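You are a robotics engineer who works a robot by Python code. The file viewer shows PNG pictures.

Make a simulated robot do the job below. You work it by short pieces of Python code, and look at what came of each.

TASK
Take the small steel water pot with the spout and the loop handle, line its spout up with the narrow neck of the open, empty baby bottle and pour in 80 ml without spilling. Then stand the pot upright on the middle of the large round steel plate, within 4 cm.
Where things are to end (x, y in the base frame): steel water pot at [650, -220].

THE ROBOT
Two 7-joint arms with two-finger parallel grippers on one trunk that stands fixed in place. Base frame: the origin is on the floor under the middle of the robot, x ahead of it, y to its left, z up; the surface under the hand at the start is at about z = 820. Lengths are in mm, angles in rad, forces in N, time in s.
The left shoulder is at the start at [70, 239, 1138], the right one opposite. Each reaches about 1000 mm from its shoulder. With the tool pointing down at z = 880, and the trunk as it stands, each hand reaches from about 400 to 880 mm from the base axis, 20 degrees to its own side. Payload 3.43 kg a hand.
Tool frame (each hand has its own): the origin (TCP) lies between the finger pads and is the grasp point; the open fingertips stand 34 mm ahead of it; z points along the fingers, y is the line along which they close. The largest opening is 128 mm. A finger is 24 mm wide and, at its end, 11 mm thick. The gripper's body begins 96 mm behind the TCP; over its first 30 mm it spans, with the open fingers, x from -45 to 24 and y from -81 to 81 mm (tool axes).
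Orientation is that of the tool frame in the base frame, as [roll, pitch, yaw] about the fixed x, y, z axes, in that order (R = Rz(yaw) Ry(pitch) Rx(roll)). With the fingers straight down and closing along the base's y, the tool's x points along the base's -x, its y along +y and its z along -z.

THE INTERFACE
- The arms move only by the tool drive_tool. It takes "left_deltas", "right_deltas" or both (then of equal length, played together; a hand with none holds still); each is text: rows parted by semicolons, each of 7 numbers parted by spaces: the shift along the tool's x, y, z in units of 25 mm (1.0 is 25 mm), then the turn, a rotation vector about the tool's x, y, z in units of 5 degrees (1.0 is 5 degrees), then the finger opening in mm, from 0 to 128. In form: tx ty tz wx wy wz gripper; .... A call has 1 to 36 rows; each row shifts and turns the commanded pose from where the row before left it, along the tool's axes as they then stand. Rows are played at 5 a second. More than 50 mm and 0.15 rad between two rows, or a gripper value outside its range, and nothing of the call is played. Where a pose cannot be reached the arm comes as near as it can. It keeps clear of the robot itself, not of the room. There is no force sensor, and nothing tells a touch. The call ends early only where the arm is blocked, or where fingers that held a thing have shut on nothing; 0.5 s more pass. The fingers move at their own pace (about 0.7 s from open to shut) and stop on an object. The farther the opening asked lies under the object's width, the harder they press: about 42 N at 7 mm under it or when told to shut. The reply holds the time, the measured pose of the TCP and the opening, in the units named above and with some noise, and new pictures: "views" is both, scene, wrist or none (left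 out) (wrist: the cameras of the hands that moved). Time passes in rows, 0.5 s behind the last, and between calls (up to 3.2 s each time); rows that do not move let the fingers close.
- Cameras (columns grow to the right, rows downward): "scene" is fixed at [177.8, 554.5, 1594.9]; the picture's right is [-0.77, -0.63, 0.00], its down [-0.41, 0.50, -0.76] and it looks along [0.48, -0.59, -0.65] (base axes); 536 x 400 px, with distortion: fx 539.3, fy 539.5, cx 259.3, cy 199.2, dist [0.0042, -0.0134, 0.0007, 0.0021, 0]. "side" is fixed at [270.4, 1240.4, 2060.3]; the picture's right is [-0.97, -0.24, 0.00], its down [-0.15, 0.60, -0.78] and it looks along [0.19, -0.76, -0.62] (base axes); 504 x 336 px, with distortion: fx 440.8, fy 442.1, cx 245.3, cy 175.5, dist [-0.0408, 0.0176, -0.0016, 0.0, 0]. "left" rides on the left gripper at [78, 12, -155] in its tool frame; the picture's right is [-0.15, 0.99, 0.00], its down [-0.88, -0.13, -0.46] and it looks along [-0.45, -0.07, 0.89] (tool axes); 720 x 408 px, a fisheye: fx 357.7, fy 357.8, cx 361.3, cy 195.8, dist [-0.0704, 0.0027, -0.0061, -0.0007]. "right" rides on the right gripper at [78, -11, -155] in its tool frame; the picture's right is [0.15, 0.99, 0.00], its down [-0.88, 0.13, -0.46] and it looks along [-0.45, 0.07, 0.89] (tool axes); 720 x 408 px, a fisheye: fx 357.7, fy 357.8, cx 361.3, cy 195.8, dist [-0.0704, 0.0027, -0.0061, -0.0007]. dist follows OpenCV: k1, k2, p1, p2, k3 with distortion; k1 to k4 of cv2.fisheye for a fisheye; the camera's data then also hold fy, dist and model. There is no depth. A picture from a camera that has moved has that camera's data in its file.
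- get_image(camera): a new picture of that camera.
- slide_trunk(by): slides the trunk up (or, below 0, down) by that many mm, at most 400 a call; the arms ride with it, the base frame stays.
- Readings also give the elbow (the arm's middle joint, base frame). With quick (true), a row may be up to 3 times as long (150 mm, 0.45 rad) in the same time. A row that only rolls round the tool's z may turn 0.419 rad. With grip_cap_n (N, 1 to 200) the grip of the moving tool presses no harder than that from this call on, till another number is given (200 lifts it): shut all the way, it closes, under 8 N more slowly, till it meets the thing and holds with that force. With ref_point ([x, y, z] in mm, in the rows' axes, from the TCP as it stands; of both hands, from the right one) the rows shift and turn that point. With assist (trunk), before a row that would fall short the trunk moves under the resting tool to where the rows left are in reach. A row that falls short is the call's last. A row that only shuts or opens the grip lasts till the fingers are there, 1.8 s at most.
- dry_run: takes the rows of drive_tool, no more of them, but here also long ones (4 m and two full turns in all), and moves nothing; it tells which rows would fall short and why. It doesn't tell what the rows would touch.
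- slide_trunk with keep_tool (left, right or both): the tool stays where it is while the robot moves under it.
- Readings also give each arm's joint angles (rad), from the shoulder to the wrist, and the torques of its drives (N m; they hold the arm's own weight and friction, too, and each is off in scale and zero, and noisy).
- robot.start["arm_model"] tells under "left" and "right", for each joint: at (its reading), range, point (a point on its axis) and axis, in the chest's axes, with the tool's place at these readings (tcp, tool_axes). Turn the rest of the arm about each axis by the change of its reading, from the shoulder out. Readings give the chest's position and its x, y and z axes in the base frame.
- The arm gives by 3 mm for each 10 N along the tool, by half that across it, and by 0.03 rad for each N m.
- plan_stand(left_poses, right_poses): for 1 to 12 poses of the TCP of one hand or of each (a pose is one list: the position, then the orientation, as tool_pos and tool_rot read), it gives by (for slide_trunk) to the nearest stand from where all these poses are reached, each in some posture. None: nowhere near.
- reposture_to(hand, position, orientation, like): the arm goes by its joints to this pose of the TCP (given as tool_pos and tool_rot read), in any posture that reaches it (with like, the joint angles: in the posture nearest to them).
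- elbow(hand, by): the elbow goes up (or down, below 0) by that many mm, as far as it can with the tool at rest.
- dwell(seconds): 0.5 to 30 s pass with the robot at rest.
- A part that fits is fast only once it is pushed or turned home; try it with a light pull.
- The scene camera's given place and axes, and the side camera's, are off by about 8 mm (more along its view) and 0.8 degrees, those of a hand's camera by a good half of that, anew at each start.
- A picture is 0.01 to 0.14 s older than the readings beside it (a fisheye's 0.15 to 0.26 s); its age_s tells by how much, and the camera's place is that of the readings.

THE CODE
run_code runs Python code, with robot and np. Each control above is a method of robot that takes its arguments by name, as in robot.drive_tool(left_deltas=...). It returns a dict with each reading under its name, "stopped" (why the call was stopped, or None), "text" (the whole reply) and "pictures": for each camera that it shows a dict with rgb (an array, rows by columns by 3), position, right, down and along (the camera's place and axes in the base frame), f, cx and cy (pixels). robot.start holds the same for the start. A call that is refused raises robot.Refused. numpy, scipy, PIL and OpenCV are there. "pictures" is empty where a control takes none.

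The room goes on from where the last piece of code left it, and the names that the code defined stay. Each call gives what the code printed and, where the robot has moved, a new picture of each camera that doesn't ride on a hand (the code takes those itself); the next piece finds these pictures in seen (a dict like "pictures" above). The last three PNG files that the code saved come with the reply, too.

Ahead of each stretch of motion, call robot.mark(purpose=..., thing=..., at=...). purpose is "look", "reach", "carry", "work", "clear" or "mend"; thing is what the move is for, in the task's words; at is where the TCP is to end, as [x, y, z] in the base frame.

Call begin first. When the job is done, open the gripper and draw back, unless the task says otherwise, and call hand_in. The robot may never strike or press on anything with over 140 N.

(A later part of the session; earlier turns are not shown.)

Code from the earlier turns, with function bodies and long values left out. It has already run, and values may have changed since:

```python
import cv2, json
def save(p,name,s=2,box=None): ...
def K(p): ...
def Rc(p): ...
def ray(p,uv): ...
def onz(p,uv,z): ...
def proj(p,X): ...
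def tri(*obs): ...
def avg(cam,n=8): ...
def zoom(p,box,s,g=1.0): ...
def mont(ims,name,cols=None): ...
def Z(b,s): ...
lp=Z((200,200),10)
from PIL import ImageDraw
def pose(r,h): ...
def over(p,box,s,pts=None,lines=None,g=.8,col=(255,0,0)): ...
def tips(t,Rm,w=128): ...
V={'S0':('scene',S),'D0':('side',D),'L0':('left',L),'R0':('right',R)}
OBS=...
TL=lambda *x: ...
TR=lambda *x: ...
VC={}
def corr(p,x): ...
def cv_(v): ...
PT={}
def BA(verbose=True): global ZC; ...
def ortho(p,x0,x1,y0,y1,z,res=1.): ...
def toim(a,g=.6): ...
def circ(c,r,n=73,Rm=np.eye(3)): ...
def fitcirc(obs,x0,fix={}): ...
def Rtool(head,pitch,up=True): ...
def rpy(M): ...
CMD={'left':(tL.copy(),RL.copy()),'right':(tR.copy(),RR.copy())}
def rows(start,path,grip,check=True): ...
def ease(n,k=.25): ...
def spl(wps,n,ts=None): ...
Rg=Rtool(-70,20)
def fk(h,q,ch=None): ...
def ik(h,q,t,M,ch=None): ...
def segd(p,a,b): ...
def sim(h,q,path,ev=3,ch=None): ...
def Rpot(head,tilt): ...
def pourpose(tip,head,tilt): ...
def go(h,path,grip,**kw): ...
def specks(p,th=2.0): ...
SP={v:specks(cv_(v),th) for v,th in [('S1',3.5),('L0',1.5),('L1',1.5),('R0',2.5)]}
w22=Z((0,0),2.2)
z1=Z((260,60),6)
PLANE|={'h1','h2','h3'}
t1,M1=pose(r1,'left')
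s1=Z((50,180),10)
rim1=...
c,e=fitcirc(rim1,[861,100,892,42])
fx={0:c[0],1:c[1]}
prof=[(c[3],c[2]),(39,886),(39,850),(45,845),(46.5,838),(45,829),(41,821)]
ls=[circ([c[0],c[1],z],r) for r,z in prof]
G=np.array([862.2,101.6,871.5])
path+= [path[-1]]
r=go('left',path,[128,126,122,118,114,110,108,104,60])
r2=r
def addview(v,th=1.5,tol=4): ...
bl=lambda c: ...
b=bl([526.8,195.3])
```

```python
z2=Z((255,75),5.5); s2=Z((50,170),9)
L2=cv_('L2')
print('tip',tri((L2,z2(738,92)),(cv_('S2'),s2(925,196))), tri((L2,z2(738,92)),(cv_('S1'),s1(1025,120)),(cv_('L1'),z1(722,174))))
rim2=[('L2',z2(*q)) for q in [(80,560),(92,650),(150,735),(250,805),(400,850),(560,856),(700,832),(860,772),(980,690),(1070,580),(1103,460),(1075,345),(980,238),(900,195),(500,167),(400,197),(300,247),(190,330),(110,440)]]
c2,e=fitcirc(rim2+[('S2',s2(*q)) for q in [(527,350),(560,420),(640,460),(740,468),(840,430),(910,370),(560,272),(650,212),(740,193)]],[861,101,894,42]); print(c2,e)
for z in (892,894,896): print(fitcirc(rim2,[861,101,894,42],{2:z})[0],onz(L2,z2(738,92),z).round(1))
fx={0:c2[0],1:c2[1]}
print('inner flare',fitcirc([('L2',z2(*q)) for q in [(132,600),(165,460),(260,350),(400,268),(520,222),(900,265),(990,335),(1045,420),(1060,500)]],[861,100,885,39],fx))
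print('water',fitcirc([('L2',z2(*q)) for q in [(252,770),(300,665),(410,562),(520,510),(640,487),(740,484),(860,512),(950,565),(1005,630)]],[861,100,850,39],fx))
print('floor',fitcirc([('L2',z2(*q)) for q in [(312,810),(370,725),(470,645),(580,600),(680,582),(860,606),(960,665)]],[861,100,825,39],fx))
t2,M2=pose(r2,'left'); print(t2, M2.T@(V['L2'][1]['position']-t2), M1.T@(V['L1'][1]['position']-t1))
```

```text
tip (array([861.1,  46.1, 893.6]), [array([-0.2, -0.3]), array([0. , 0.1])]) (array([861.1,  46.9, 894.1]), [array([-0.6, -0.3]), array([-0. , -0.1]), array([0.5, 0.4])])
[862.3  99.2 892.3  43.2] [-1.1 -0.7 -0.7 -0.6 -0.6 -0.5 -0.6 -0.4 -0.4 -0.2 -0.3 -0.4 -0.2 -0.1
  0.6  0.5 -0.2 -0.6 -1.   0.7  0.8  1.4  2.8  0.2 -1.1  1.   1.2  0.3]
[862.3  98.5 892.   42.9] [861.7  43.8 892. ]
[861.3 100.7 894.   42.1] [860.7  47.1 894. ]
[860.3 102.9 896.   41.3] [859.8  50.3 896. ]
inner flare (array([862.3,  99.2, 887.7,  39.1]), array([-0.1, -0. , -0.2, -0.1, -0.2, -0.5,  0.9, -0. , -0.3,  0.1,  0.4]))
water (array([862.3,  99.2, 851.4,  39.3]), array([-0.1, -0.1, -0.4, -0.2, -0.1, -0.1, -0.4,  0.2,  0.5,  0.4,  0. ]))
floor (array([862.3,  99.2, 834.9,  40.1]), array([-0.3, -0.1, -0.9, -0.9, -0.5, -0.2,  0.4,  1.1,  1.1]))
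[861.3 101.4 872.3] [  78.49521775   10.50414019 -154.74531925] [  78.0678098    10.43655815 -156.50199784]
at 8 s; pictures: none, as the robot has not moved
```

```python
Rrel=Rpot(-90.3,0).T@M2            # tool axes in pot frame
tipT=M2.T@(np.array([860.9,47,894])-t2); baseT=M2.T@(np.array([861.3,100.9,820.5])-t2); print(tipT,baseT)
g=np.arange(-47,47.1,1.); zz=np.arange(2.25,73.5,.5); X,Y,ZZ=np.meshgrid(g,g,zz,indexing='ij')
rin=np.interp(ZZ,[2,7,16,27,33,69,73.5],[39,43,45,44,38.5,38.5,41.5]); m=np.hypot(X,Y)<rin; PX,PZ=X[m],ZZ[m]
def cap(t,h=0): a=np.radians(t); return .5e-3*((-(PX-53.7)*np.sin(a)+(PZ-73.5)*np.cos(a))<h).sum()
print('V at level',[(z,round(.5e-3*(PZ<z).sum())) for z in (25,30,33,36)])
print([(t,round(cap(t))) for t in range(35,90,3)])
BOT=np.array([527,195.3,921.])
for hd in (-110,-120):
    print('heading',hd); u=Rpot(hd,0)[:,0]
    p1=spl([(G,Rg),(G+[-25,12,75],Rg),pourpose(BOT-25*u+[0,0,50],hd,10)],18)
    p2=[pourpose(BOT-5*u+[0,0,10],hd,a) for a in range(20,81,10)]
    p3=[pourpose(BOT+[0,6,110-a],hd,a) for a in range(70,-1,-10)]
    p4=spl([p3[-1],(np.array([645,-195,940]),Rtool(-70,20)),(np.array([650,-220,874]),Rtool(-70,20))],18)
    qq=r2['left_joint angles']
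    for p in (p1,p2,p3,p4): qq=sim('left',qq,p); print()
    print(robot.dry_run(left_deltas=rows(CMD['left'],p1[1::2]+p2+p3+p4[1::2],60,False))['text'])
# right hand viewing pose
for hd,pos in [(90,[520,60,875]),(75,[490,65,875]),(60,[455,80,870])]:
    Mr=Rtool(hd,42,False); pr=spl([CMD['right'],(np.array(pos,float),Mr)],20)
    print(hd,robot.dry_run(right_deltas=rows(CMD['right'],pr,128,False))['text'], np.array(pos)+Mr@[78,-11,-155]); sim('right',r2['right_joint angles'],pr,5)
```

```text
[37.86747782 18.64274818 40.60679824] [-48.53757859   0.33789368  18.09638893]
V at level [(25, 137), (30, 167), (33, 182), (36, 196)]
[(35, 186), (38, 162), (41, 139), (44, 118), (47, 98), (50, 81), (53, 66), (56, 53), (59, 42), (62, 32), (65, 23), (68, 16), (71, 10), (74, 6), (77, 2), (80, 0), (83, 0), (86, 0), (89, 0)]
heading -110
2 [852. 107. 911.] [ 1.24  0.46 -1.22  0.85  2.39 -0.9   1.79] 0.0 el [ 450.  401. 1021.] wr [776. 315. 992.] dB 200
5 [817. 124. 972.] [ 1.31  0.59 -1.26  1.08  2.36 -0.89  1.93] 0.0 el [ 433.  452. 1053.] wr [ 750.  334. 1057.] dB 247
8 [759. 157. 996.] [ 1.33  0.74 -1.28  1.28  2.36 -0.94  1.97] 0.0 el [ 401.  504. 1070.] wr [ 709.  368. 1089.] dB 283
11 [683. 200. 992.] [ 1.31  0.92 -1.27  1.5   2.37 -0.99  1.95] 0.0 el [ 348.  560. 1074.] wr [ 651.  410. 1094.] dB 301
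14 [598. 248. 972.] [ 1.24  1.1  -1.26  1.69  2.4  -1.04  1.87] 0.0 el [ 282.  608. 1077.] wr [ 584.  456. 1083.] dB 312
17 [555. 273. 959.] [ 1.2   1.2  -1.26  1.77  2.42 -1.07  1.8 ] 0.0 el [ 245.  627. 1082.] wr [ 549.  478. 1075.] dB 323

2 [548. 252. 949.] [ 1.45  1.15 -1.4   2.03  1.82 -1.11  2.25] 0.0 el [ 273.  617. 1120.] wr [ 513.  380. 1145.] dB 290
5 [542. 237. 975.] [ 1.66  0.96 -1.49  2.23  1.43 -1.47  2.62] 0.0 el [ 342.  570. 1165.] wr [ 469.  258. 1198.] dB 290
6 [539. 229. 981.] [ 1.71  0.86 -1.54  2.28  1.34 -1.62  2.72] 0.0 el [ 372.  542. 1181.] wr [ 453.  214. 1200.] dB 289

2 [ 545.  250. 1009.] [ 1.61  1.1  -1.38  2.09  1.75 -1.3   2.4 ] 0.0 el [ 294.  605. 1154.] wr [ 498.  344. 1220.] dB 335
5 [ 547.  256. 1009.] [ 1.4   1.2  -1.3   1.89  2.24 -1.09  2.04] 0.0 el [ 254.  627. 1116.] wr [ 533.  440. 1156.] dB 340
7 [ 546.  252. 1009.] [ 1.22  1.21 -1.24  1.8   2.6  -1.05  1.81] 0.0 el [ 244.  628. 1086.] wr [ 545.  474. 1090.] dB 327

2 [ 560.  188. 1019.] [ 1.27  1.12 -1.27  1.87  2.51 -0.88  1.95] 0.0 el [ 279.  610. 1084.] wr [ 551.  410. 1100.] dB 280
5 [ 588.   62. 1033.] [ 1.41  0.9  -1.42  1.93  2.27 -0.58  2.29] 0.0 el [ 360.  553. 1097.] wr [ 562.  282. 1114.] dB 214
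8 [ 614.  -53. 1030.] [ 1.6   0.65 -1.69  1.89  2.01 -0.27  2.67] 0.0 el [ 431.  471. 1145.] wr [ 570.  164. 1111.] dB 195
11 [ 634. -144.  997.] [ 1.88  0.3  -2.19  1.79  1.98  0.21  2.97] 0.0 el [ 472.  342. 1250.] wr [ 572.   68. 1078.] dB 203
14 [ 647. -203.  924.] [ 1.83  0.07 -2.34  1.66  2.2   0.42  2.87] 0.0 el [ 491.  247. 1227.] wr [ 571.    6. 1005.] dB 191
17 [ 650. -220.  874.] [ 1.73  0.02 -2.35  1.56  2.16  0.44  2.86] 0.0 el [ 497.  226. 1183.] wr [574. -12. 955.] dB 168

every row is in reach
heading -120
2 [852. 106. 910.] [ 1.24  0.46 -1.22  0.84  2.39 -0.9   1.79] 0.0 el [ 450.  400. 1020.] wr [776. 315. 991.] dB 199
5 [819. 123. 969.] [ 1.31  0.57 -1.25  1.04  2.37 -0.92  1.9 ] 0.0 el [ 436.  445. 1051.] wr [ 756.  334. 1054.] dB 245
8 [763. 154. 993.] [ 1.33  0.69 -1.26  1.19  2.38 -1.04  1.9 ] 0.0 el [ 412.  489. 1067.] wr [ 727.  368. 1086.] dB 281
11 [691. 196. 990.] [ 1.31  0.84 -1.25  1.37  2.4  -1.14  1.85] 0.0 el [ 370.  538. 1070.] wr [ 682.  408. 1092.] dB 306
14 [610. 243. 971.] [ 1.25  1.   -1.24  1.54  2.43 -1.23  1.76] 0.0 el [ 316.  584. 1070.] wr [ 627.  450. 1082.] dB 318
17 [568. 267. 959.] [ 1.22  1.09 -1.24  1.61  2.44 -1.28  1.7 ] 0.0 el [ 287.  603. 1072.] wr [ 598.  470. 1075.] dB 323

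2 [557. 248. 949.] [ 1.43  1.09 -1.36  1.93  1.91 -1.2   2.03] 0.0 el [ 295.  604. 1113.] wr [ 545.  379. 1145.] dB 290
5 [549. 233. 975.] [ 1.63  0.96 -1.46  2.19  1.46 -1.44  2.4 ] 0.0 el [ 340.  573. 1159.] wr [ 481.  268. 1198.] dB 290
6 [545. 226. 981.] [ 1.68  0.89 -1.51  2.27  1.34 -1.56  2.51] 0.0 el [ 364.  551. 1173.] wr [ 458.  227. 1200.] dB 289

2 [ 553.  246. 1009.] [ 1.59  1.06 -1.37  2.01  1.82 -1.33  2.18] 0.0 el [ 307.  597. 1151.] wr [ 523.  347. 1220.] dB 335
5 [ 556.  252. 1009.] [ 1.4   1.11 -1.29  1.76  2.31 -1.25  1.88] 0.0 el [ 287.  608. 1111.] wr [ 575.  436. 1156.] dB 340
7 [ 554.  248. 1009.] [ 1.25  1.1  -1.24  1.64  2.62 -1.26  1.74] 0.0 el [ 285.  606. 1079.] wr [ 593.  467. 1090.] dB 326

2 [ 567.  185. 1019.] [ 1.28  1.03 -1.26  1.73  2.56 -1.08  1.86] 0.0 el [ 310.  590. 1078.] wr [ 593.  405. 1099.] dB 283
5 [ 593.   60. 1032.] [ 1.38  0.85 -1.37  1.83  2.38 -0.74  2.14] 0.0 el [ 373.  538. 1087.] wr [ 592.  281. 1113.] dB 220
8 [ 616.  -55. 1029.] [ 1.52  0.63 -1.58  1.83  2.15 -0.4   2.46] 0.0 el [ 434.  466. 1120.] wr [ 588.  165. 1110.] dB 195
11 [ 635. -145.  996.] [ 1.76  0.37 -2.01  1.77  2.    0.05  2.83] 0.0 el [ 476.  366. 1203.] wr [ 580.   69. 1077.] dB 195
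14 [ 647. -203.  923.] [ 1.81  0.1  -2.3   1.66  2.23  0.39  2.8 ] 0.0 el [ 492.  256. 1218.] wr [ 571.    6. 1004.] dB 188
17 [ 650. -220.  874.] [ 1.7   0.05 -2.31  1.56  2.18  0.4   2.8 ] 0.0 el [ 498.  236. 1173.] wr [574. -12. 955.] dB 163

every row is in reach
90 right hand would fall short: row 16, 17, 18, 19 (row 16: joint 7 at its end (1 is at the shoulder); short by 21.0 mm and 0.087 rad; another posture of the arm reaches the last pose; with assist the robot looks for a place from which the rows are in reach) [ 531.         -107.37963524  920.7499476 ]
4 [ 660. -148. 1120.] [ 1.77  0.53 -1.31  1.5  -1.43  1.76 -2.41] 0.0 el [ 445. -431. 1225.] wr [ 635. -181. 1352.] dB 582
9 [ 607.  -69. 1027.] [ 1.54  0.61 -1.25  1.87 -1.55  1.42 -2.62] 0.0 el [ 439. -460. 1138.] wr [ 566. -163. 1239.] dB 481
14 [554.  10. 934.] [ 1.31  0.61 -1.3   2.01 -1.69  1.07 -3.  ] 0.013 el [ 430. -458. 1054.] wr [ 529. -140. 1115.] dB 387
19 [520.  60. 875.] [ 1.49  0.56 -1.76  1.99 -1.57  0.56 -3.  ] 0.359 el [ 449. -439. 1101.] wr [ 520. -115. 1033.] dB 330
75 every row is in reach [457.30414673 -99.52332197 920.7499476 ]
4 [ 654. -147. 1120.] [ 1.78  0.54 -1.32  1.54 -1.44  1.77 -2.33] 0.0 el [ 444. -432. 1228.] wr [ 625. -175. 1352.] dB 577
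9 [ 592.  -66. 1027.] [ 1.57  0.61 -1.28  1.97 -1.63  1.43 -2.4 ] 0.0 el [ 439. -460. 1149.] wr [ 535. -149. 1240.] dB 470
14 [530.  14. 934.] [ 1.33  0.6  -1.34  2.19 -1.95  1.12 -2.58] 0.0 el [ 432. -456. 1057.] wr [ 471. -125. 1116.] dB 379
19 [490.  65. 875.] [ 1.17  0.56 -1.42  2.2  -2.15  0.92 -2.78] 0.0 el [ 422. -440.  995.] wr [ 445. -104. 1033.] dB 330
60 every row is in reach [380.83646182 -70.4550162  915.7499476 ]
4 [ 647. -144. 1119.] [ 1.79  0.54 -1.33  1.58 -1.45  1.77 -2.26] 0.0 el [ 443. -432. 1230.] wr [ 615. -167. 1351.] dB 569
9 [ 574.  -59. 1024.] [ 1.61  0.59 -1.33  2.05 -1.7   1.46 -2.17] 0.0 el [ 443. -451. 1161.] wr [ 504. -128. 1239.] dB 454
14 [502.  26. 930.] [ 1.38  0.53 -1.44  2.32 -2.19  1.26 -2.14] 0.0 el [ 450. -428. 1070.] wr [ 413.  -94. 1113.] dB 366
19 [455.  80. 870.] [ 1.2   0.46 -1.55  2.37 -2.56  1.15 -2.21] 0.0 el [ 441. -400.  994.] wr [ 367.  -72. 1028.] dB 329
at 8 s; pictures: scene, side
```

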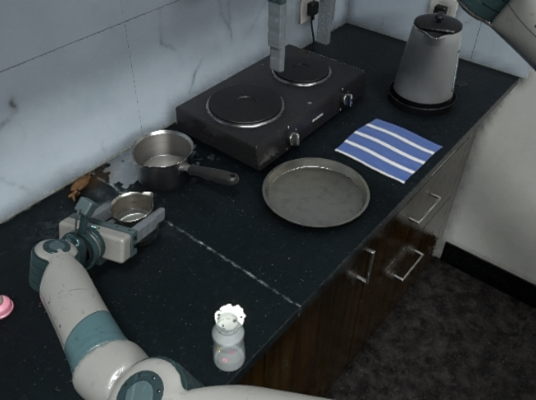

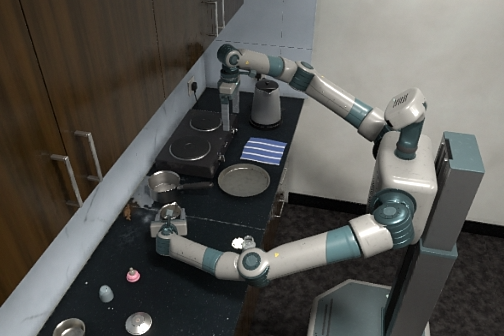

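```python
Mr=Rtool(75,42,False); TRv=np.array([502,102,870.])
pr=spl([CMD['right'],(TRv,Mr)],17)
d=robot.dry_run(right_deltas=rows(CMD['right'],pr,128))['text']; print(d)
assert 'every row' in d
robot.mark(purpose='look',thing='baby bottle (its neck and water level)',at=TRv.tolist())
r3=go('right',pr,128)
V['R3']=('right',avg('right')); V['S3']=('scene',avg('scene'))
bl=lambda c:[circ([c[0],c[1],z],r) for r,z in [(16,921),(25.5,894),(25.5,826)]]
over(cv_('R3'),(0,0,720,408),2.2,lines=bl(BOT),g=.8).save('a.png')
c=proj(cv_('R3'),[527,195,871])[0].astype(int); print(c)
zoom(V['R3'][1],(c[0]-70,c[1]-90,c[0]+70,c[1]+90),7,.8).save('b.png')
```

```text
every row is in reach
t 12.8 stop None pos [501.3 101.8 869.8] err [-0.7 -0.2 -0.2] [-0.08  0.09  0.04] w 128.0
 q [1.278, 0.471, -1.552, 2.135, -2.203, 0.84, -2.667] tq [21.87, 2.69, 9.62, 2.1, -0.36, -0.58, -0.04] el [452.0, -405.0, 1024.9] chest [5.2, 0.3, 1138.4]
[347 221]
at 13 s; pictures: scene, side, a.png, b.png
```

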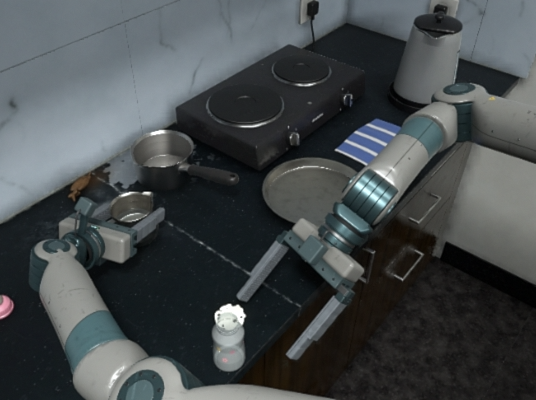

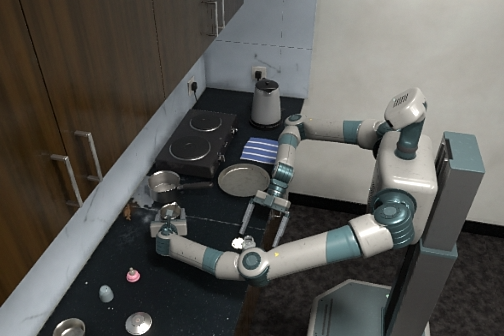

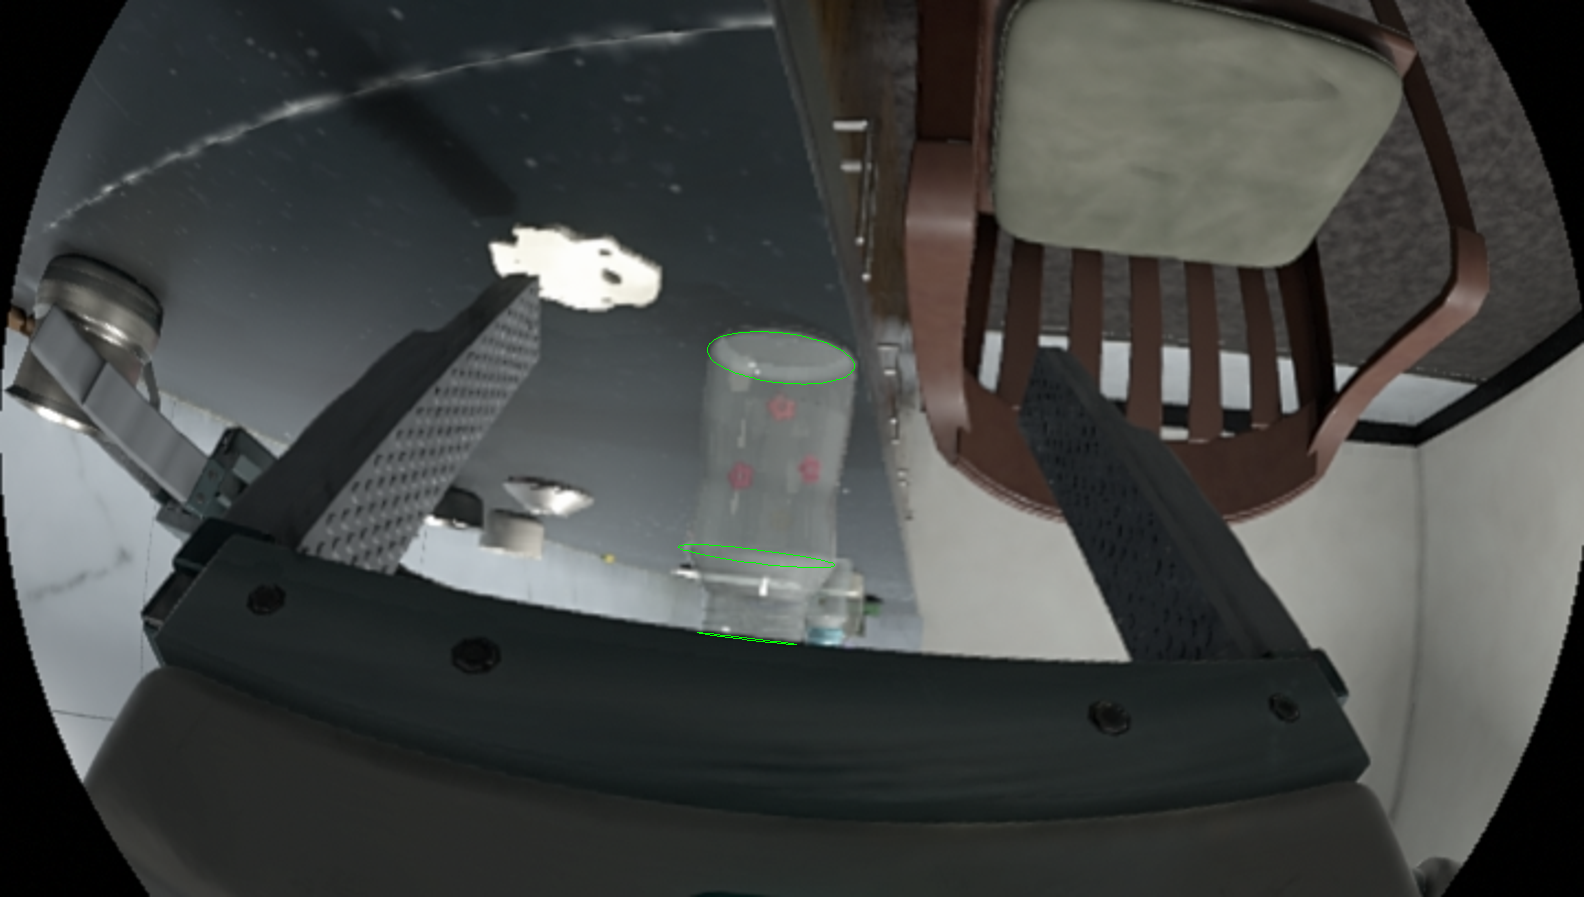

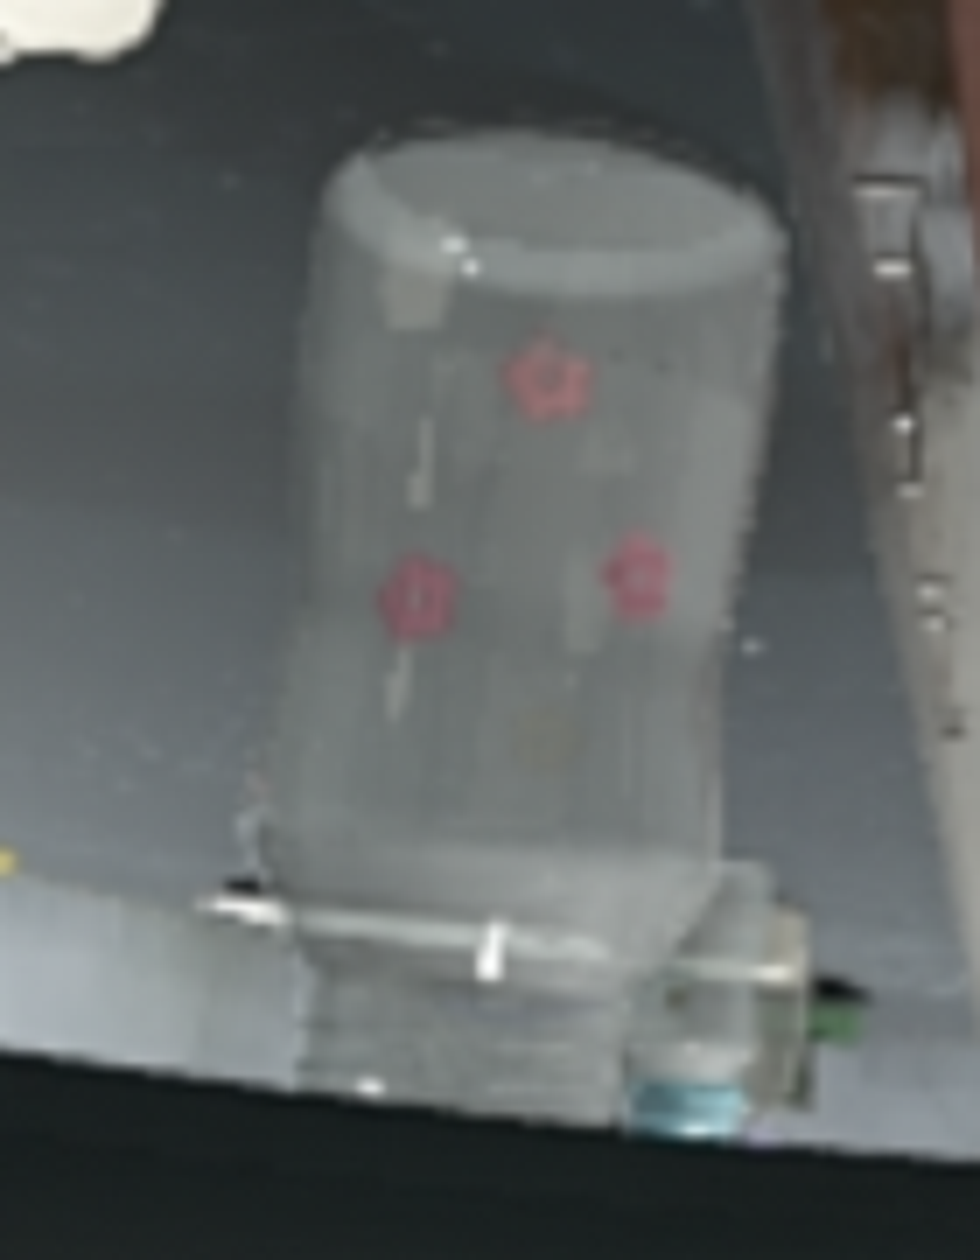

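```python
HD=-115; u=Rpot(HD,0)[:,0]; lat=Rpot(HD,0)[:,1]; ez=np.array([0,0,1.])
end=pourpose(BOT-18*u+30*ez,HD,20)
p1=spl([CMD['left'],(G+[-18,10,65],Rg),end],22)
cam=np.array([78,-11,-155.]); Mr2=Rtool(75,35,False); TRv2=TRv+Mr@cam+[0,0,15]-Mr2@cam
p1r=spl([CMD['right'],(TRv2,Mr2)],8); p1r+=[p1r[-1]]*(len(p1)-8)
print([p[0].round() for p in p1[:6]],TRv2)
robot.mark(purpose='carry',thing='small steel water pot, to the neck of the baby bottle',at=end[0].tolist())
r4=go('left',p1,60,right_deltas=rows(CMD['right'],p1r,128)); CMD['right']=p1r[-1]
for k,c in [('L4','left'),('R4','right'),('S4','scene'),('D4','side')]: V[k]=(c,avg(c))
over(cv_('L4'),(0,0,720,408),2.2,lines=bl(BOT),g=.8).save('a.png')
t4,M4=pose(r4,'left')
over(cv_('R4'),(0,0,720,408),2.2,pts=[t4+M4@tipT],lines=bl(BOT),g=.8).rotate(180).save('b.png')
```

```text
[array([862., 102., 875.]), array([860., 103., 884.]), array([856., 105., 898.]), array([852., 107., 916.]), array([845., 111., 934.]), array([836., 116., 950.])] [503.1201413  106.18042425 905.73945942]
t 18.1 stop None pos [557.8 264.9 949.4] err [-1.7  0.3  0.2] [-0.15  0.   -0.14] w 78.8
 q [1.347, 1.168, -1.382, 1.805, 2.278, -1.1, 1.831] tq [21.41, 3.78, 7.2, -0.08, 0.69, 0.8, -0.04] el [262.8, 623.6, 1101.0] chest [4.6, 0.9, 1138.1]
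at 18 s; pictures: scene, side, a.png, b.png
```

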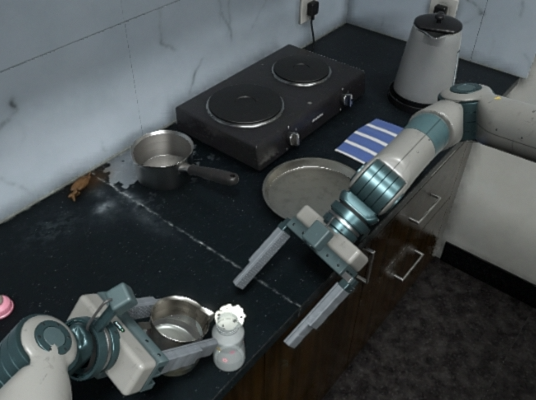

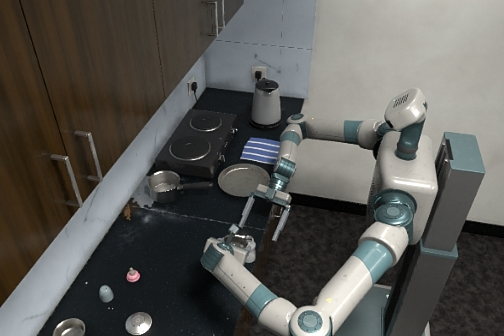

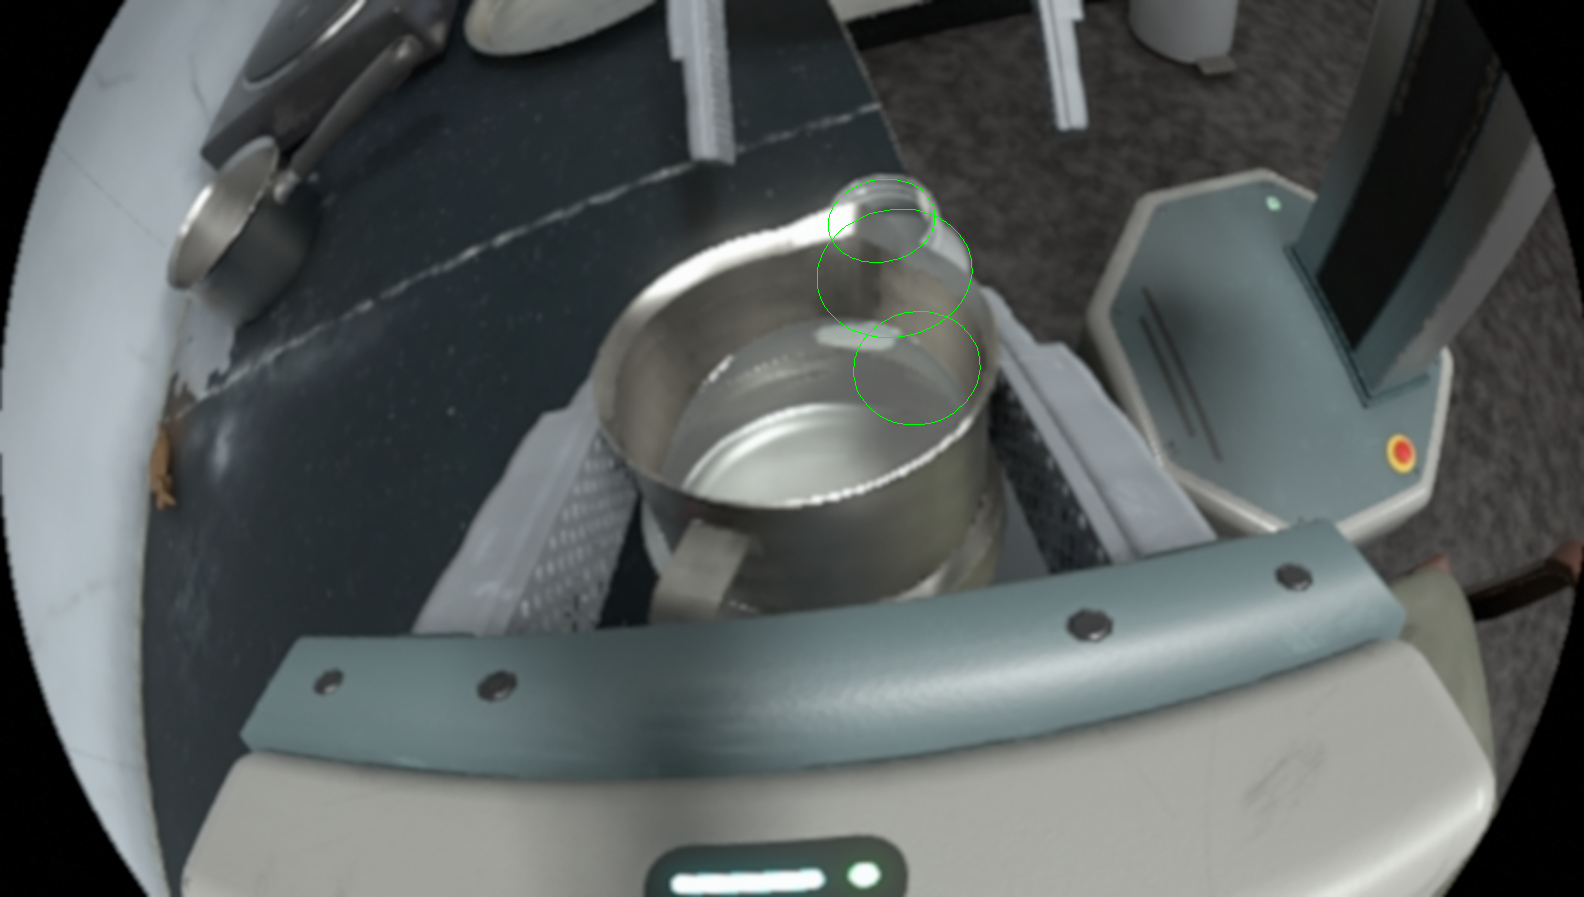

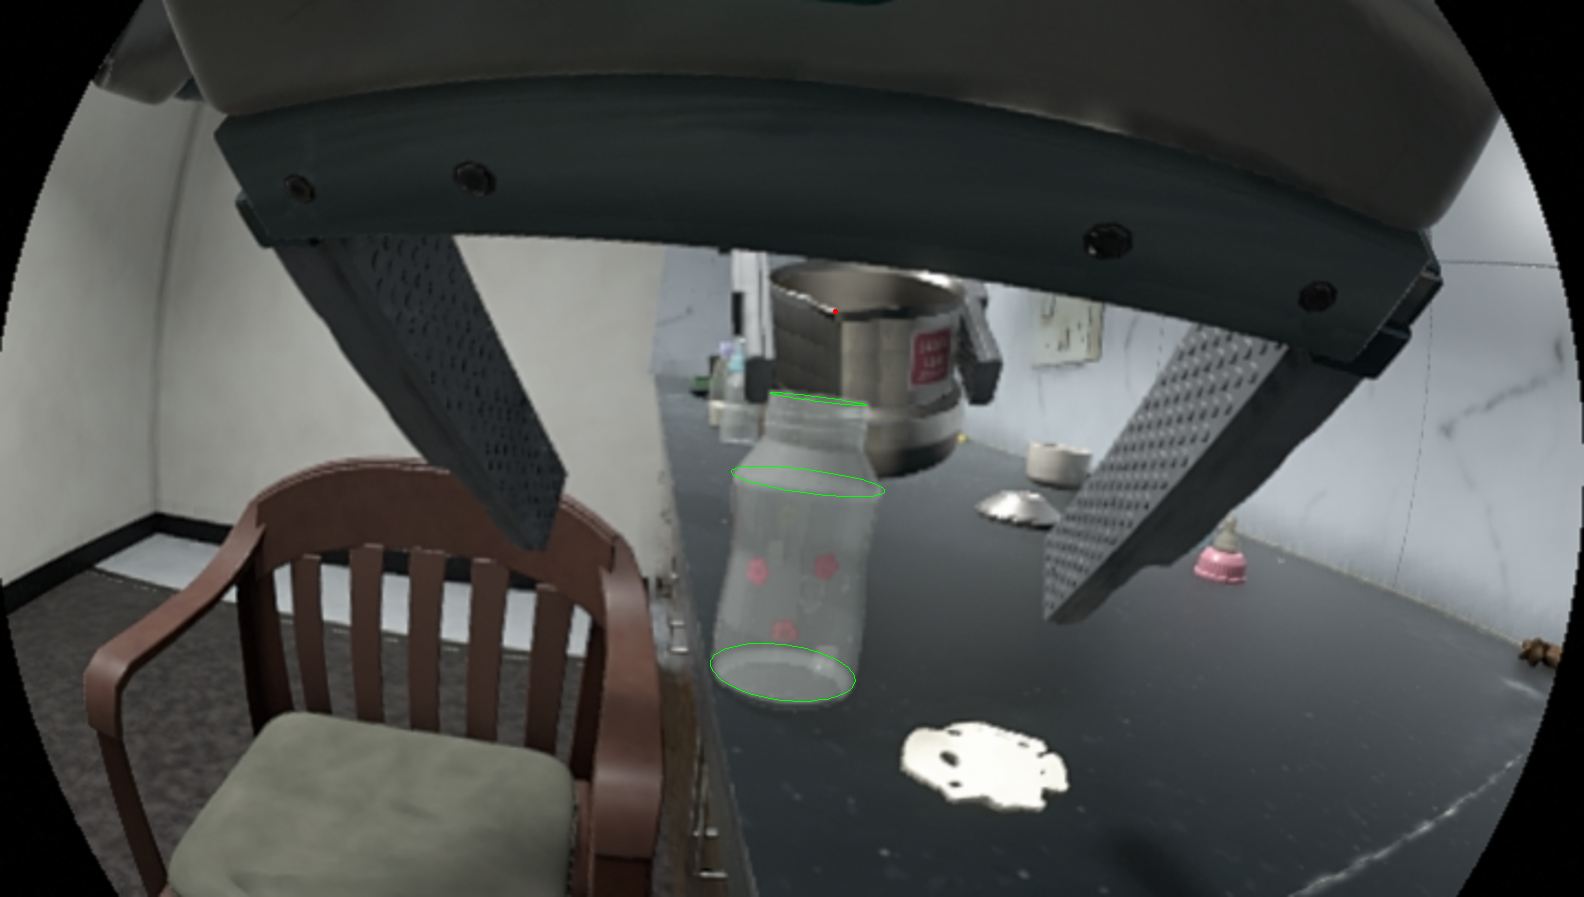

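```python
for v in ['L4','R3','R4']: addview(v,1.2,3.5)
OBS['h1']+=[('R3',w22(611,276),.4),('R4',w22(1584-950,897.6-759),.4)]
OBS['h2']+=[('R3',w22(606,252),.5),('R4',w22(1584-955,897.6-733),.5)]
BA(False); print(PT['neck'],PT['h1'])
def vert(p,s=8,W=45,z0=812,z1=965,c=None):
    c=BOT if c is None else c
    d=c-p['position']; d[2]=0; d/=np.linalg.norm(d); e=np.array([d[1],-d[0],0])
    a=-W+(np.arange(int(2*W*s))+.5)/s; z=z1-(np.arange(int((z1-z0)*s))+.5)/s; A,Zz=np.meshgrid(a,z)
    X=np.stack([c[0]+A*e[0],c[1]+A*e[1],Zz],-1); uv=proj(p,X.reshape(-1,3)).reshape(*A.shape,2).astype(np.float32)
    return cv2.remap(np.asarray(p['rgb'],np.float32),uv[...,0],uv[...,1],cv2.INTER_CUBIC)
def ticks(im,s=8,W=45,z1=965):
    d=ImageDraw.Draw(im)
    for z in range(820,z1,10): y=(z1-z)*s; d.line([(0,y),(25,y)],fill=(255,255,0)); d.line([(im.width-25,y),(im.width,y)],fill=(255,255,0)); d.text((28,y-5),str(z),fill=(255,255,0))
    for a in range(-40,41,10): x=(a+W)*s; d.line([(x,im.height-20),(x,im.height)],fill=(255,255,0)); d.line([(x,0),(x,15)],fill=(255,255,0))
    return im
V['R4']=('right',avg('right',24))
E4=vert(cv_('R4')); E3=vert(cv_('R3'))
st=lambda a:toim((a-40)*2.0,1)
mont([ticks(st(E3)),ticks(st(E4))],'a.png')
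zoom(V['L4'][1],(255,65,475,265),6,.7).save('b.png')
over(cv_('S4'),(140,280,270,390),9,pts=[t4+M4@tipT],lines=bl(BOT)[:1]).save('c.png')
```

```text
L4 matched 15
R3 matched 5
R4 matched 2
scene [ 0.7  0.4 15.3] [-0.5   0.24 -0.37]
side [2.2 0.7 0.7] [ 0.02 -0.18  0.16]
left [0.  4.2 1.9] [ 0.18 -0.27  0.1 ]
right [1.4 0.9 6.3] [-0.77 -0.04  0.01]
zc 820.6192326071709
[526.98411007 194.77611343 920.96262313] [568.34577576 136.37894813 821.72191125]
at 18 s; pictures: a.png, b.png, c.png
```

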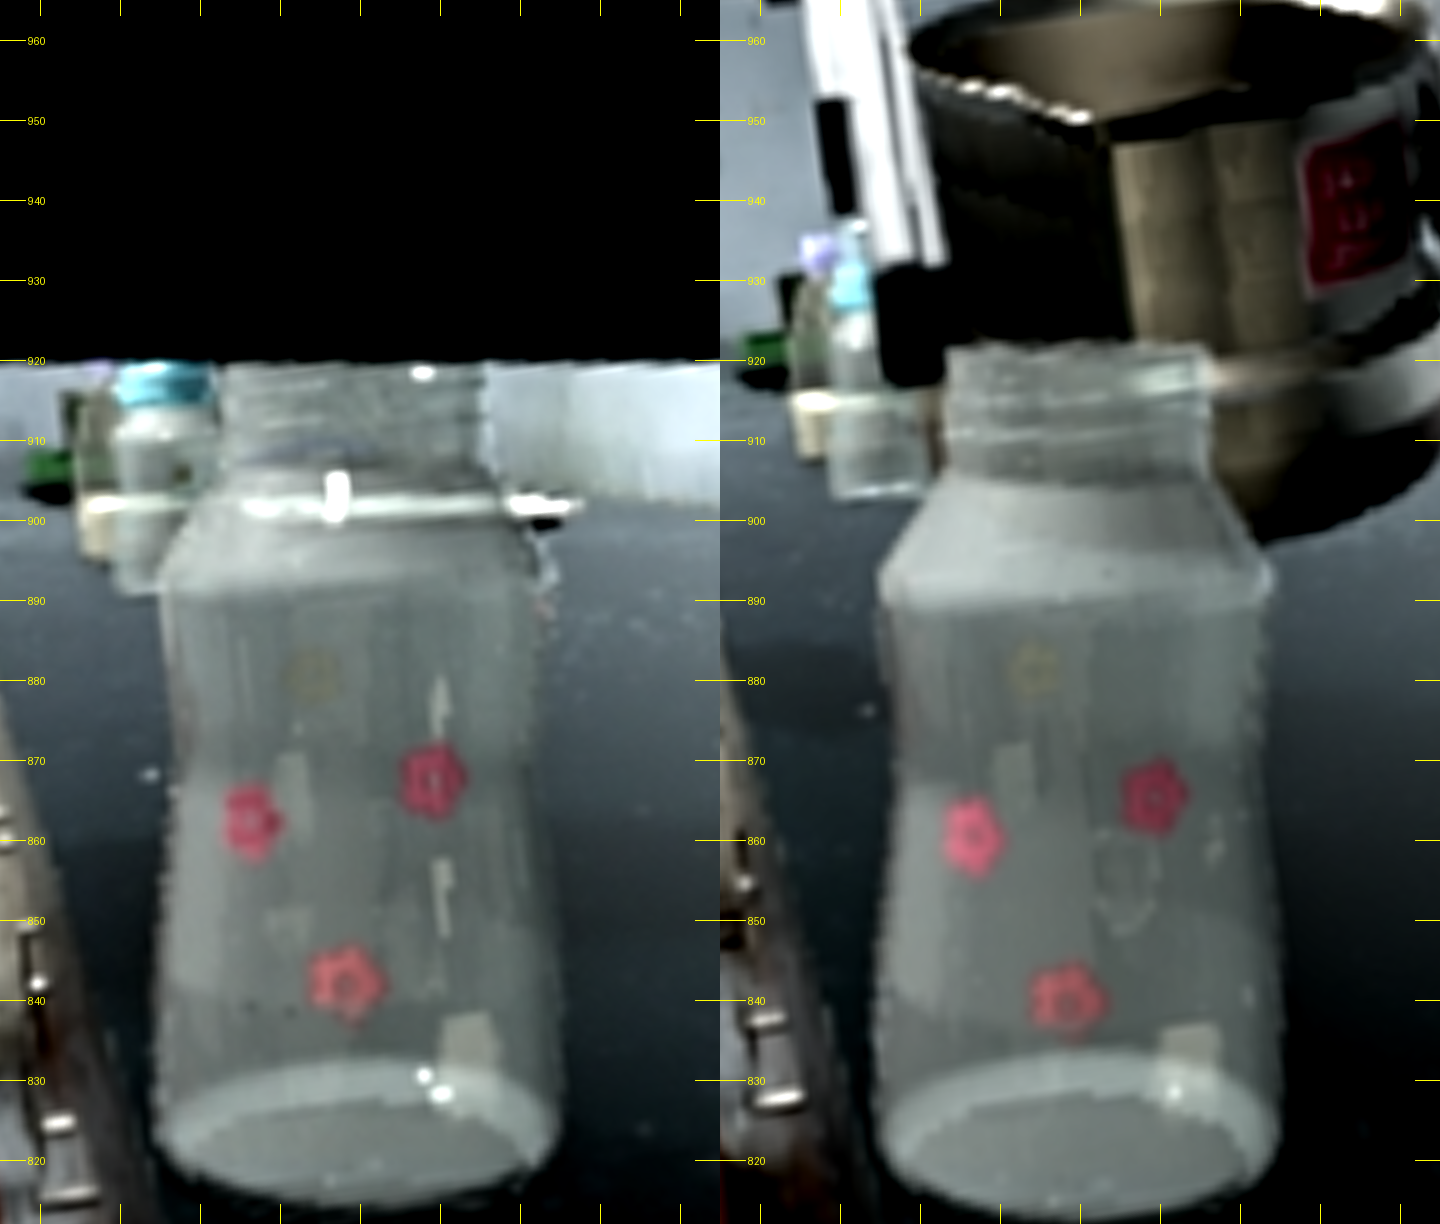

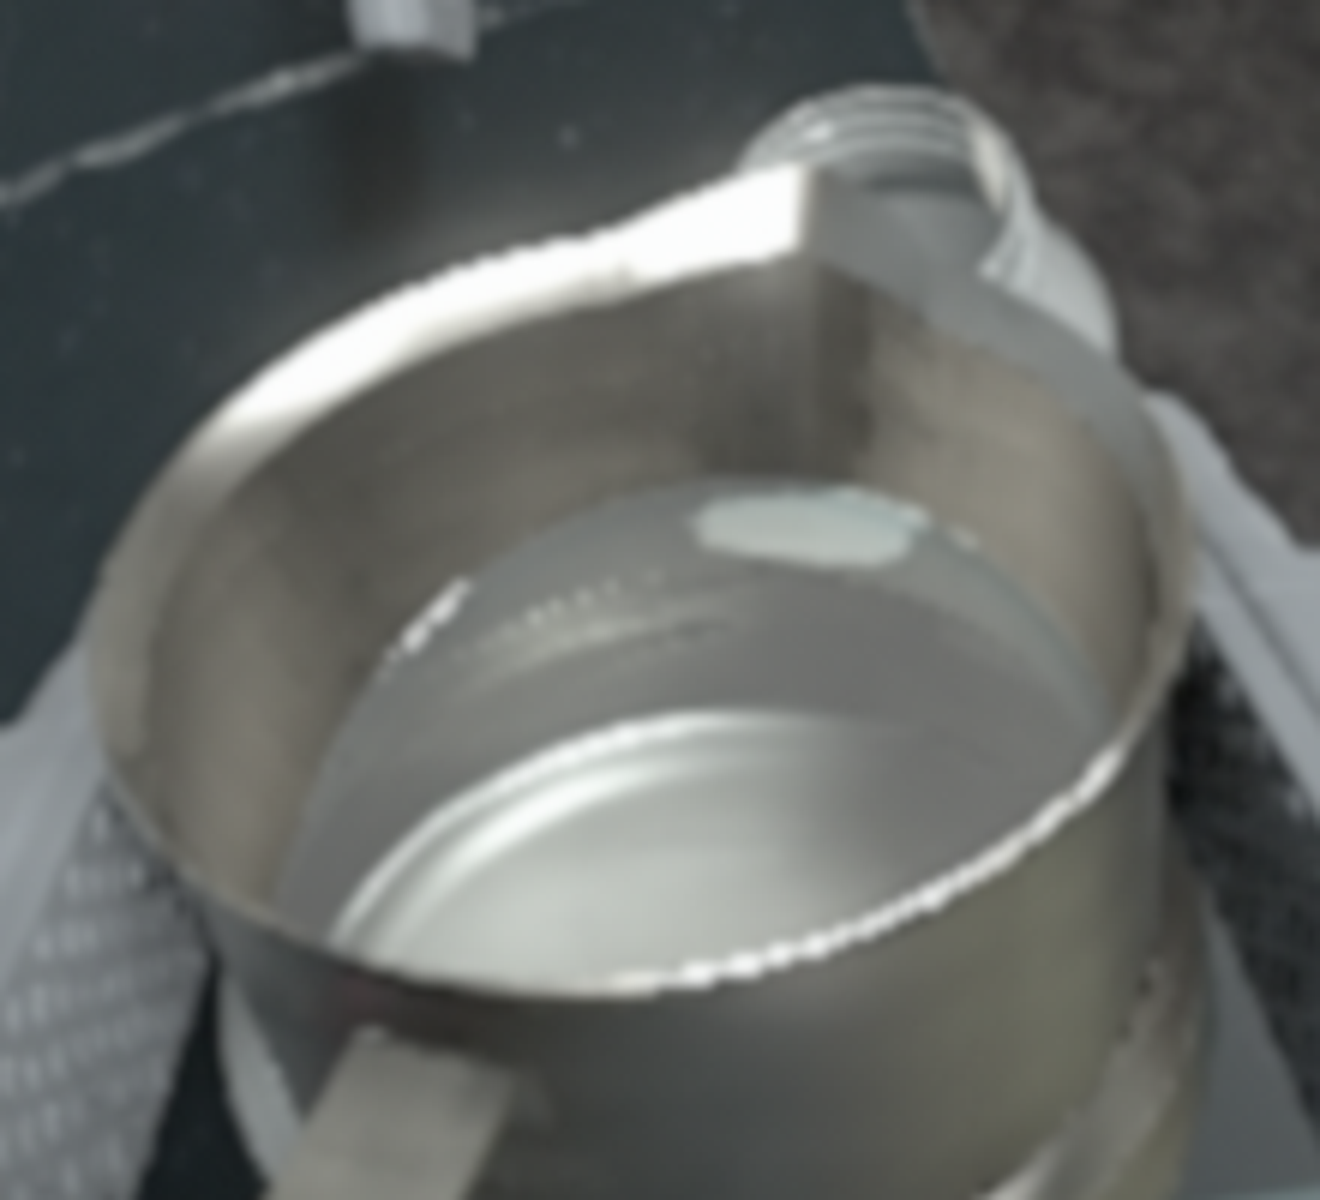

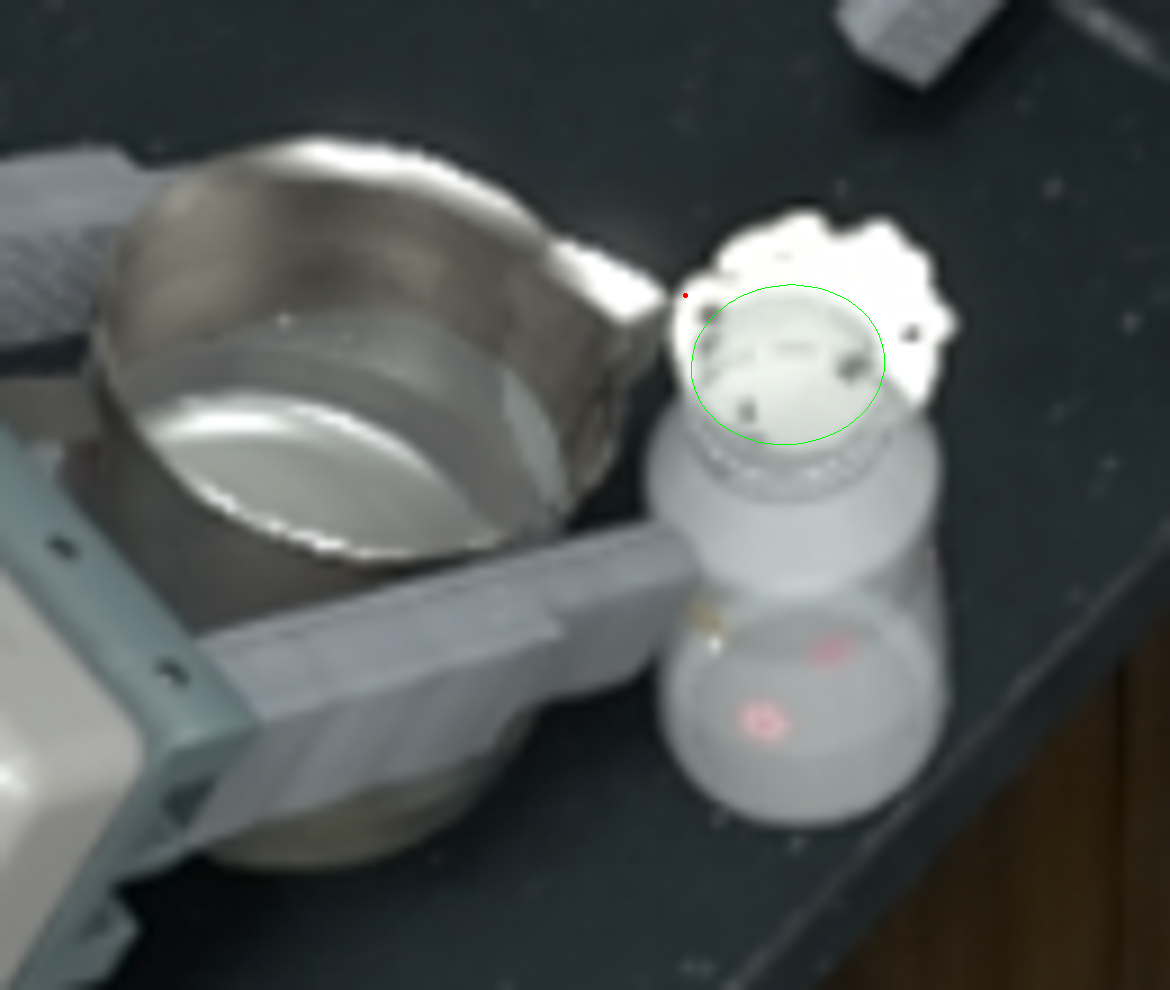

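```python
z4=Z((255,65),6); s4=Z((140,280),9)
def vuv(p,X,Y,s=8,W=45,z1=965):
    d=BOT-p['position']; d[2]=0; d/=np.linalg.norm(d); e=np.array([d[1],-d[0],0]); a=X/s-W
    return tuple(proj(p,[BOT[0]+a*e[0],BOT[1]+a*e[1],z1-Y/s])[0])
L4,S4,R4=cv_('L4'),cv_('S4'),cv_('R4')
tp,e=tri((L4,z4(810,163)),(S4,s4(670,300)),(R4,vuv(R4,380,120))); print('tip',tp,e,'pred',t4+M4@tipT,'cmd',CMD['left'][0]+CMD['left'][1]@tipT)
cr,e=tri((L4,z4(803,250)),(S4,s4(627,324))); print('crease',cr,e,Rpot(HD,20).T@(cr-tp))
mo=[('L4',z4(*q)) for q in [(738,165),(770,122),(830,92),(900,85),(970,100),(1015,150),(1032,210)]]
print('mouth',fitcirc(mo,[527,195,921,16],{2:921.3}),fitcirc(mo,[527,195,921,16],{2:921.3,3:16.3}))
print('shoulder S',fitcirc([('S4',s4(*q)) for q in [(647,470),(943,460),(790,595),(670,412),(915,545)]],[527,195,893,25],{2:893}))
print('base S',fitcirc([('S4',s4(*q)) for q in [(658,690),(948,700),(805,827),(700,790),(910,790)]],[527,195,826,25],{2:826}))
# water plane: rays to the neck wall
Rp=Rpot(HD,20); O=tp-Rp@[52.5,0,73.5]
def wall(p,uv,O,Rp,r=38.6):
    o=Rp.T@(p['position']-O); d=Rp.T@ray(p,uv); a=d[:2]@d[:2]; b=o[:2]@d[:2]; c=o[:2]@o[:2]-r*r
    s=(-b+np.sqrt(b*b-a*c))/a; return O+Rp@(o+s*d)
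print([round(wall(L4,z4(*q),O,Rp)[2]-tp[2],1) for q in [(310,790),(400,645),(500,555),(620,495),(760,475),(900,495),(1020,580),(1090,680)]],[round(wall(S4,s4(*q),O,Rp)[2]-tp[2],1) for q in [(160,365),(285,317),(400,320),(500,368),(555,450)]])
print([(h,cap(20,h)) for h in (-20,-22,-24,-26)])
print('axis in tool',M4.T@(O-t4),baseT)
```

```text
tip [533.4 214.  951.6] [array([-1.7,  1.1]), array([0.4, 0. ]), array([0.8, 0.5])] pred [532.82656184 211.95643851 951.32787011] cmd [534.60712871 211.61354017 951.        ]
crease [535.6 222.6 951.6] [array([-0.6, -0.8]), array([-0.1,  0.4])] [-8.19788514 -1.64063992 -2.98378617]
mouth (array([525.9, 195. , 921.3,  17. ]), array([ 0. , -0.3,  0.3,  0.1, -0.2,  0.2, -0.5,  0.3])) (array([525.4, 194.2, 921.3,  16.3]), array([ 0. ,  0.1,  0.3,  0.6,  0.1, -0.4,  0.1, -0.3,  1. ]))
shoulder S (array([526. , 195.7, 893. ,  25. ]), array([ 0. ,  0.2, -0.1, -0.3, -0.1,  0.3]))
base S (array([525.8, 196.8, 826. ,  25.9]), array([ 0. ,  0.3, -0.4, -0.2, -0.3,  0.7]))
[np.float64(-18.3), np.float64(-19.1), np.float64(-19.1), np.float64(-19.0), np.float64(-19.3), np.float64(-18.6), np.float64(-19.9), np.float64(-21.5)] [np.float64(-17.7), np.float64(-18.9), np.float64(-20.0), np.float64(-21.1), np.float64(-22.2)]
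[(-20, np.float64(175.007)), (-22, np.float64(163.4935)), (-24, np.float64(151.816)), (-26, np.float64(140.048))]
axis in tool [-49.19386934   0.71217406  17.23944076] [-48.53757859   0.33789368  18.09638893]
at 18 s; pictures: none, as the robot has not moved
```

```python
MO=np.array([526.2,195.3,921.3]); OFF=np.array([-1.3,1.6,.3])
def pp(tilt,back,h): return pourpose(MO-back*u+h*ez-OFF,HD,tilt)
bz=np.arange(821,921.4,.5); br=np.interp(bz,[821,826,838,867,893,906,921.3],[22,25.5,25.5,23,24.7,16.7,16.7])
a_=np.radians(np.arange(-90,91,3)); pts=[]
for z in np.arange(0,73.6,1.5):
    r0=np.interp(z,[0,7,16,28,33,69,73.5],[41,45,46.5,45.5,40,40,42.2]); ex=np.interp(z,[33,70,73.5],[0,5,10.5])
    rr=r0+ex*np.clip(1-abs(a_)/.35,0,1); pts.append(np.stack([rr*np.cos(a_)-52.7,rr*np.sin(a_),np.full_like(a_,z-73.5)],1))
potT=np.concatenate(pts)@Rrel+tipT
finT=np.array([[x,s*y,z] for x in np.linspace(-12,12,7) for y in (39.4,45,51) for s in(-1,1) for z in np.linspace(-30,34,9)])
def clr(ps):
    o=[]
    for Pn in (potT,finT):
        W=ps[0]+OFF+Pn@ps[1].T; rr=np.hypot(*(W[:,:2]-MO[:2]).T)
        o.append(round(float(np.hypot(np.maximum(rr[:,None]-br,0),W[:,2:3]-bz).min()),1))
    return o
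for a,b,h in [(20,19,30),(24,14,24),(28,9,17),(32,4.5,11),(37,4.5,10),(44,4.5,9),(50,4.5,8),(56,4.5,8)]: print(a,b,h,clr(pp(a,b,h)))
path=spl([CMD['left'],pp(32,4.5,11)],9); print([clr(p) for p in path])
assert min(min(clr(p)) for p in path)>3.5
robot.mark(purpose='work',thing='line the spout of the steel water pot up with the neck of the baby bottle',at=path[-1][0].tolist())
r5=go('left',path,60)
def shots(k):
    for a,c,n in [('L','left',6),('R','right',24),('S','scene',8)]: V[a+k]=(c,avg(c,n))
    V['R'+k][1].update({q:V['R4'][1][q] for q in ['position','right','down','along']}); VC['R'+k]=VC['R4']
shots('5')
E5=vert(cv_('R5')); mont([ticks(toim(E5,.8)),ticks(st(E5))],'a.png')
t5,M5=pose(r5,'left'); tp5=MO-4.5*u+11*ez
mont([over(cv_('L5'),(330,50,470,170),6.5,pts=[tp5,MO],lines=[circ(MO,16.5)],g=.7),over(cv_('S5'),(180,280,270,380),8,pts=[tp5,MO],lines=[circ(MO,16.5)],g=1.2)],'b.png')
```

```text
20 19 30 [20.8, 27.3]
24 14 24 [17.6, 22.7]
28 9 17 [11.0, 18.8]
32 4.5 11 [5.0, 16.4]
37 4.5 10 [5.7, 17.3]
44 4.5 9 [6.9, 18.3]
50 4.5 8 [7.7, 19.1]
56 4.5 8 [8.3, 19.7]
[[20.6, 27.4], [19.6, 25.6], [18.1, 23.6], [15.7, 21.8], [13.2, 20.2], [10.6, 18.9], [8.1, 17.7], [5.9, 16.8], [5.0, 16.4]]
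t 20.4 stop None pos [552.  250.2 943.4] err [-1.9  0.2  1. ] [-0.06  0.06  0.07] w 78.8
 q [1.429, 1.147, -1.428, 1.936, 2.026, -1.08, 2.026] tq [21.87, 1.33, 7.44, 0.27, 0.34, 0.94, -0.09] el [271.6, 616.4, 1114.5] chest [4.5, 0.7, 1138.1]
at 21 s; pictures: scene, side, a.png, b.png
```

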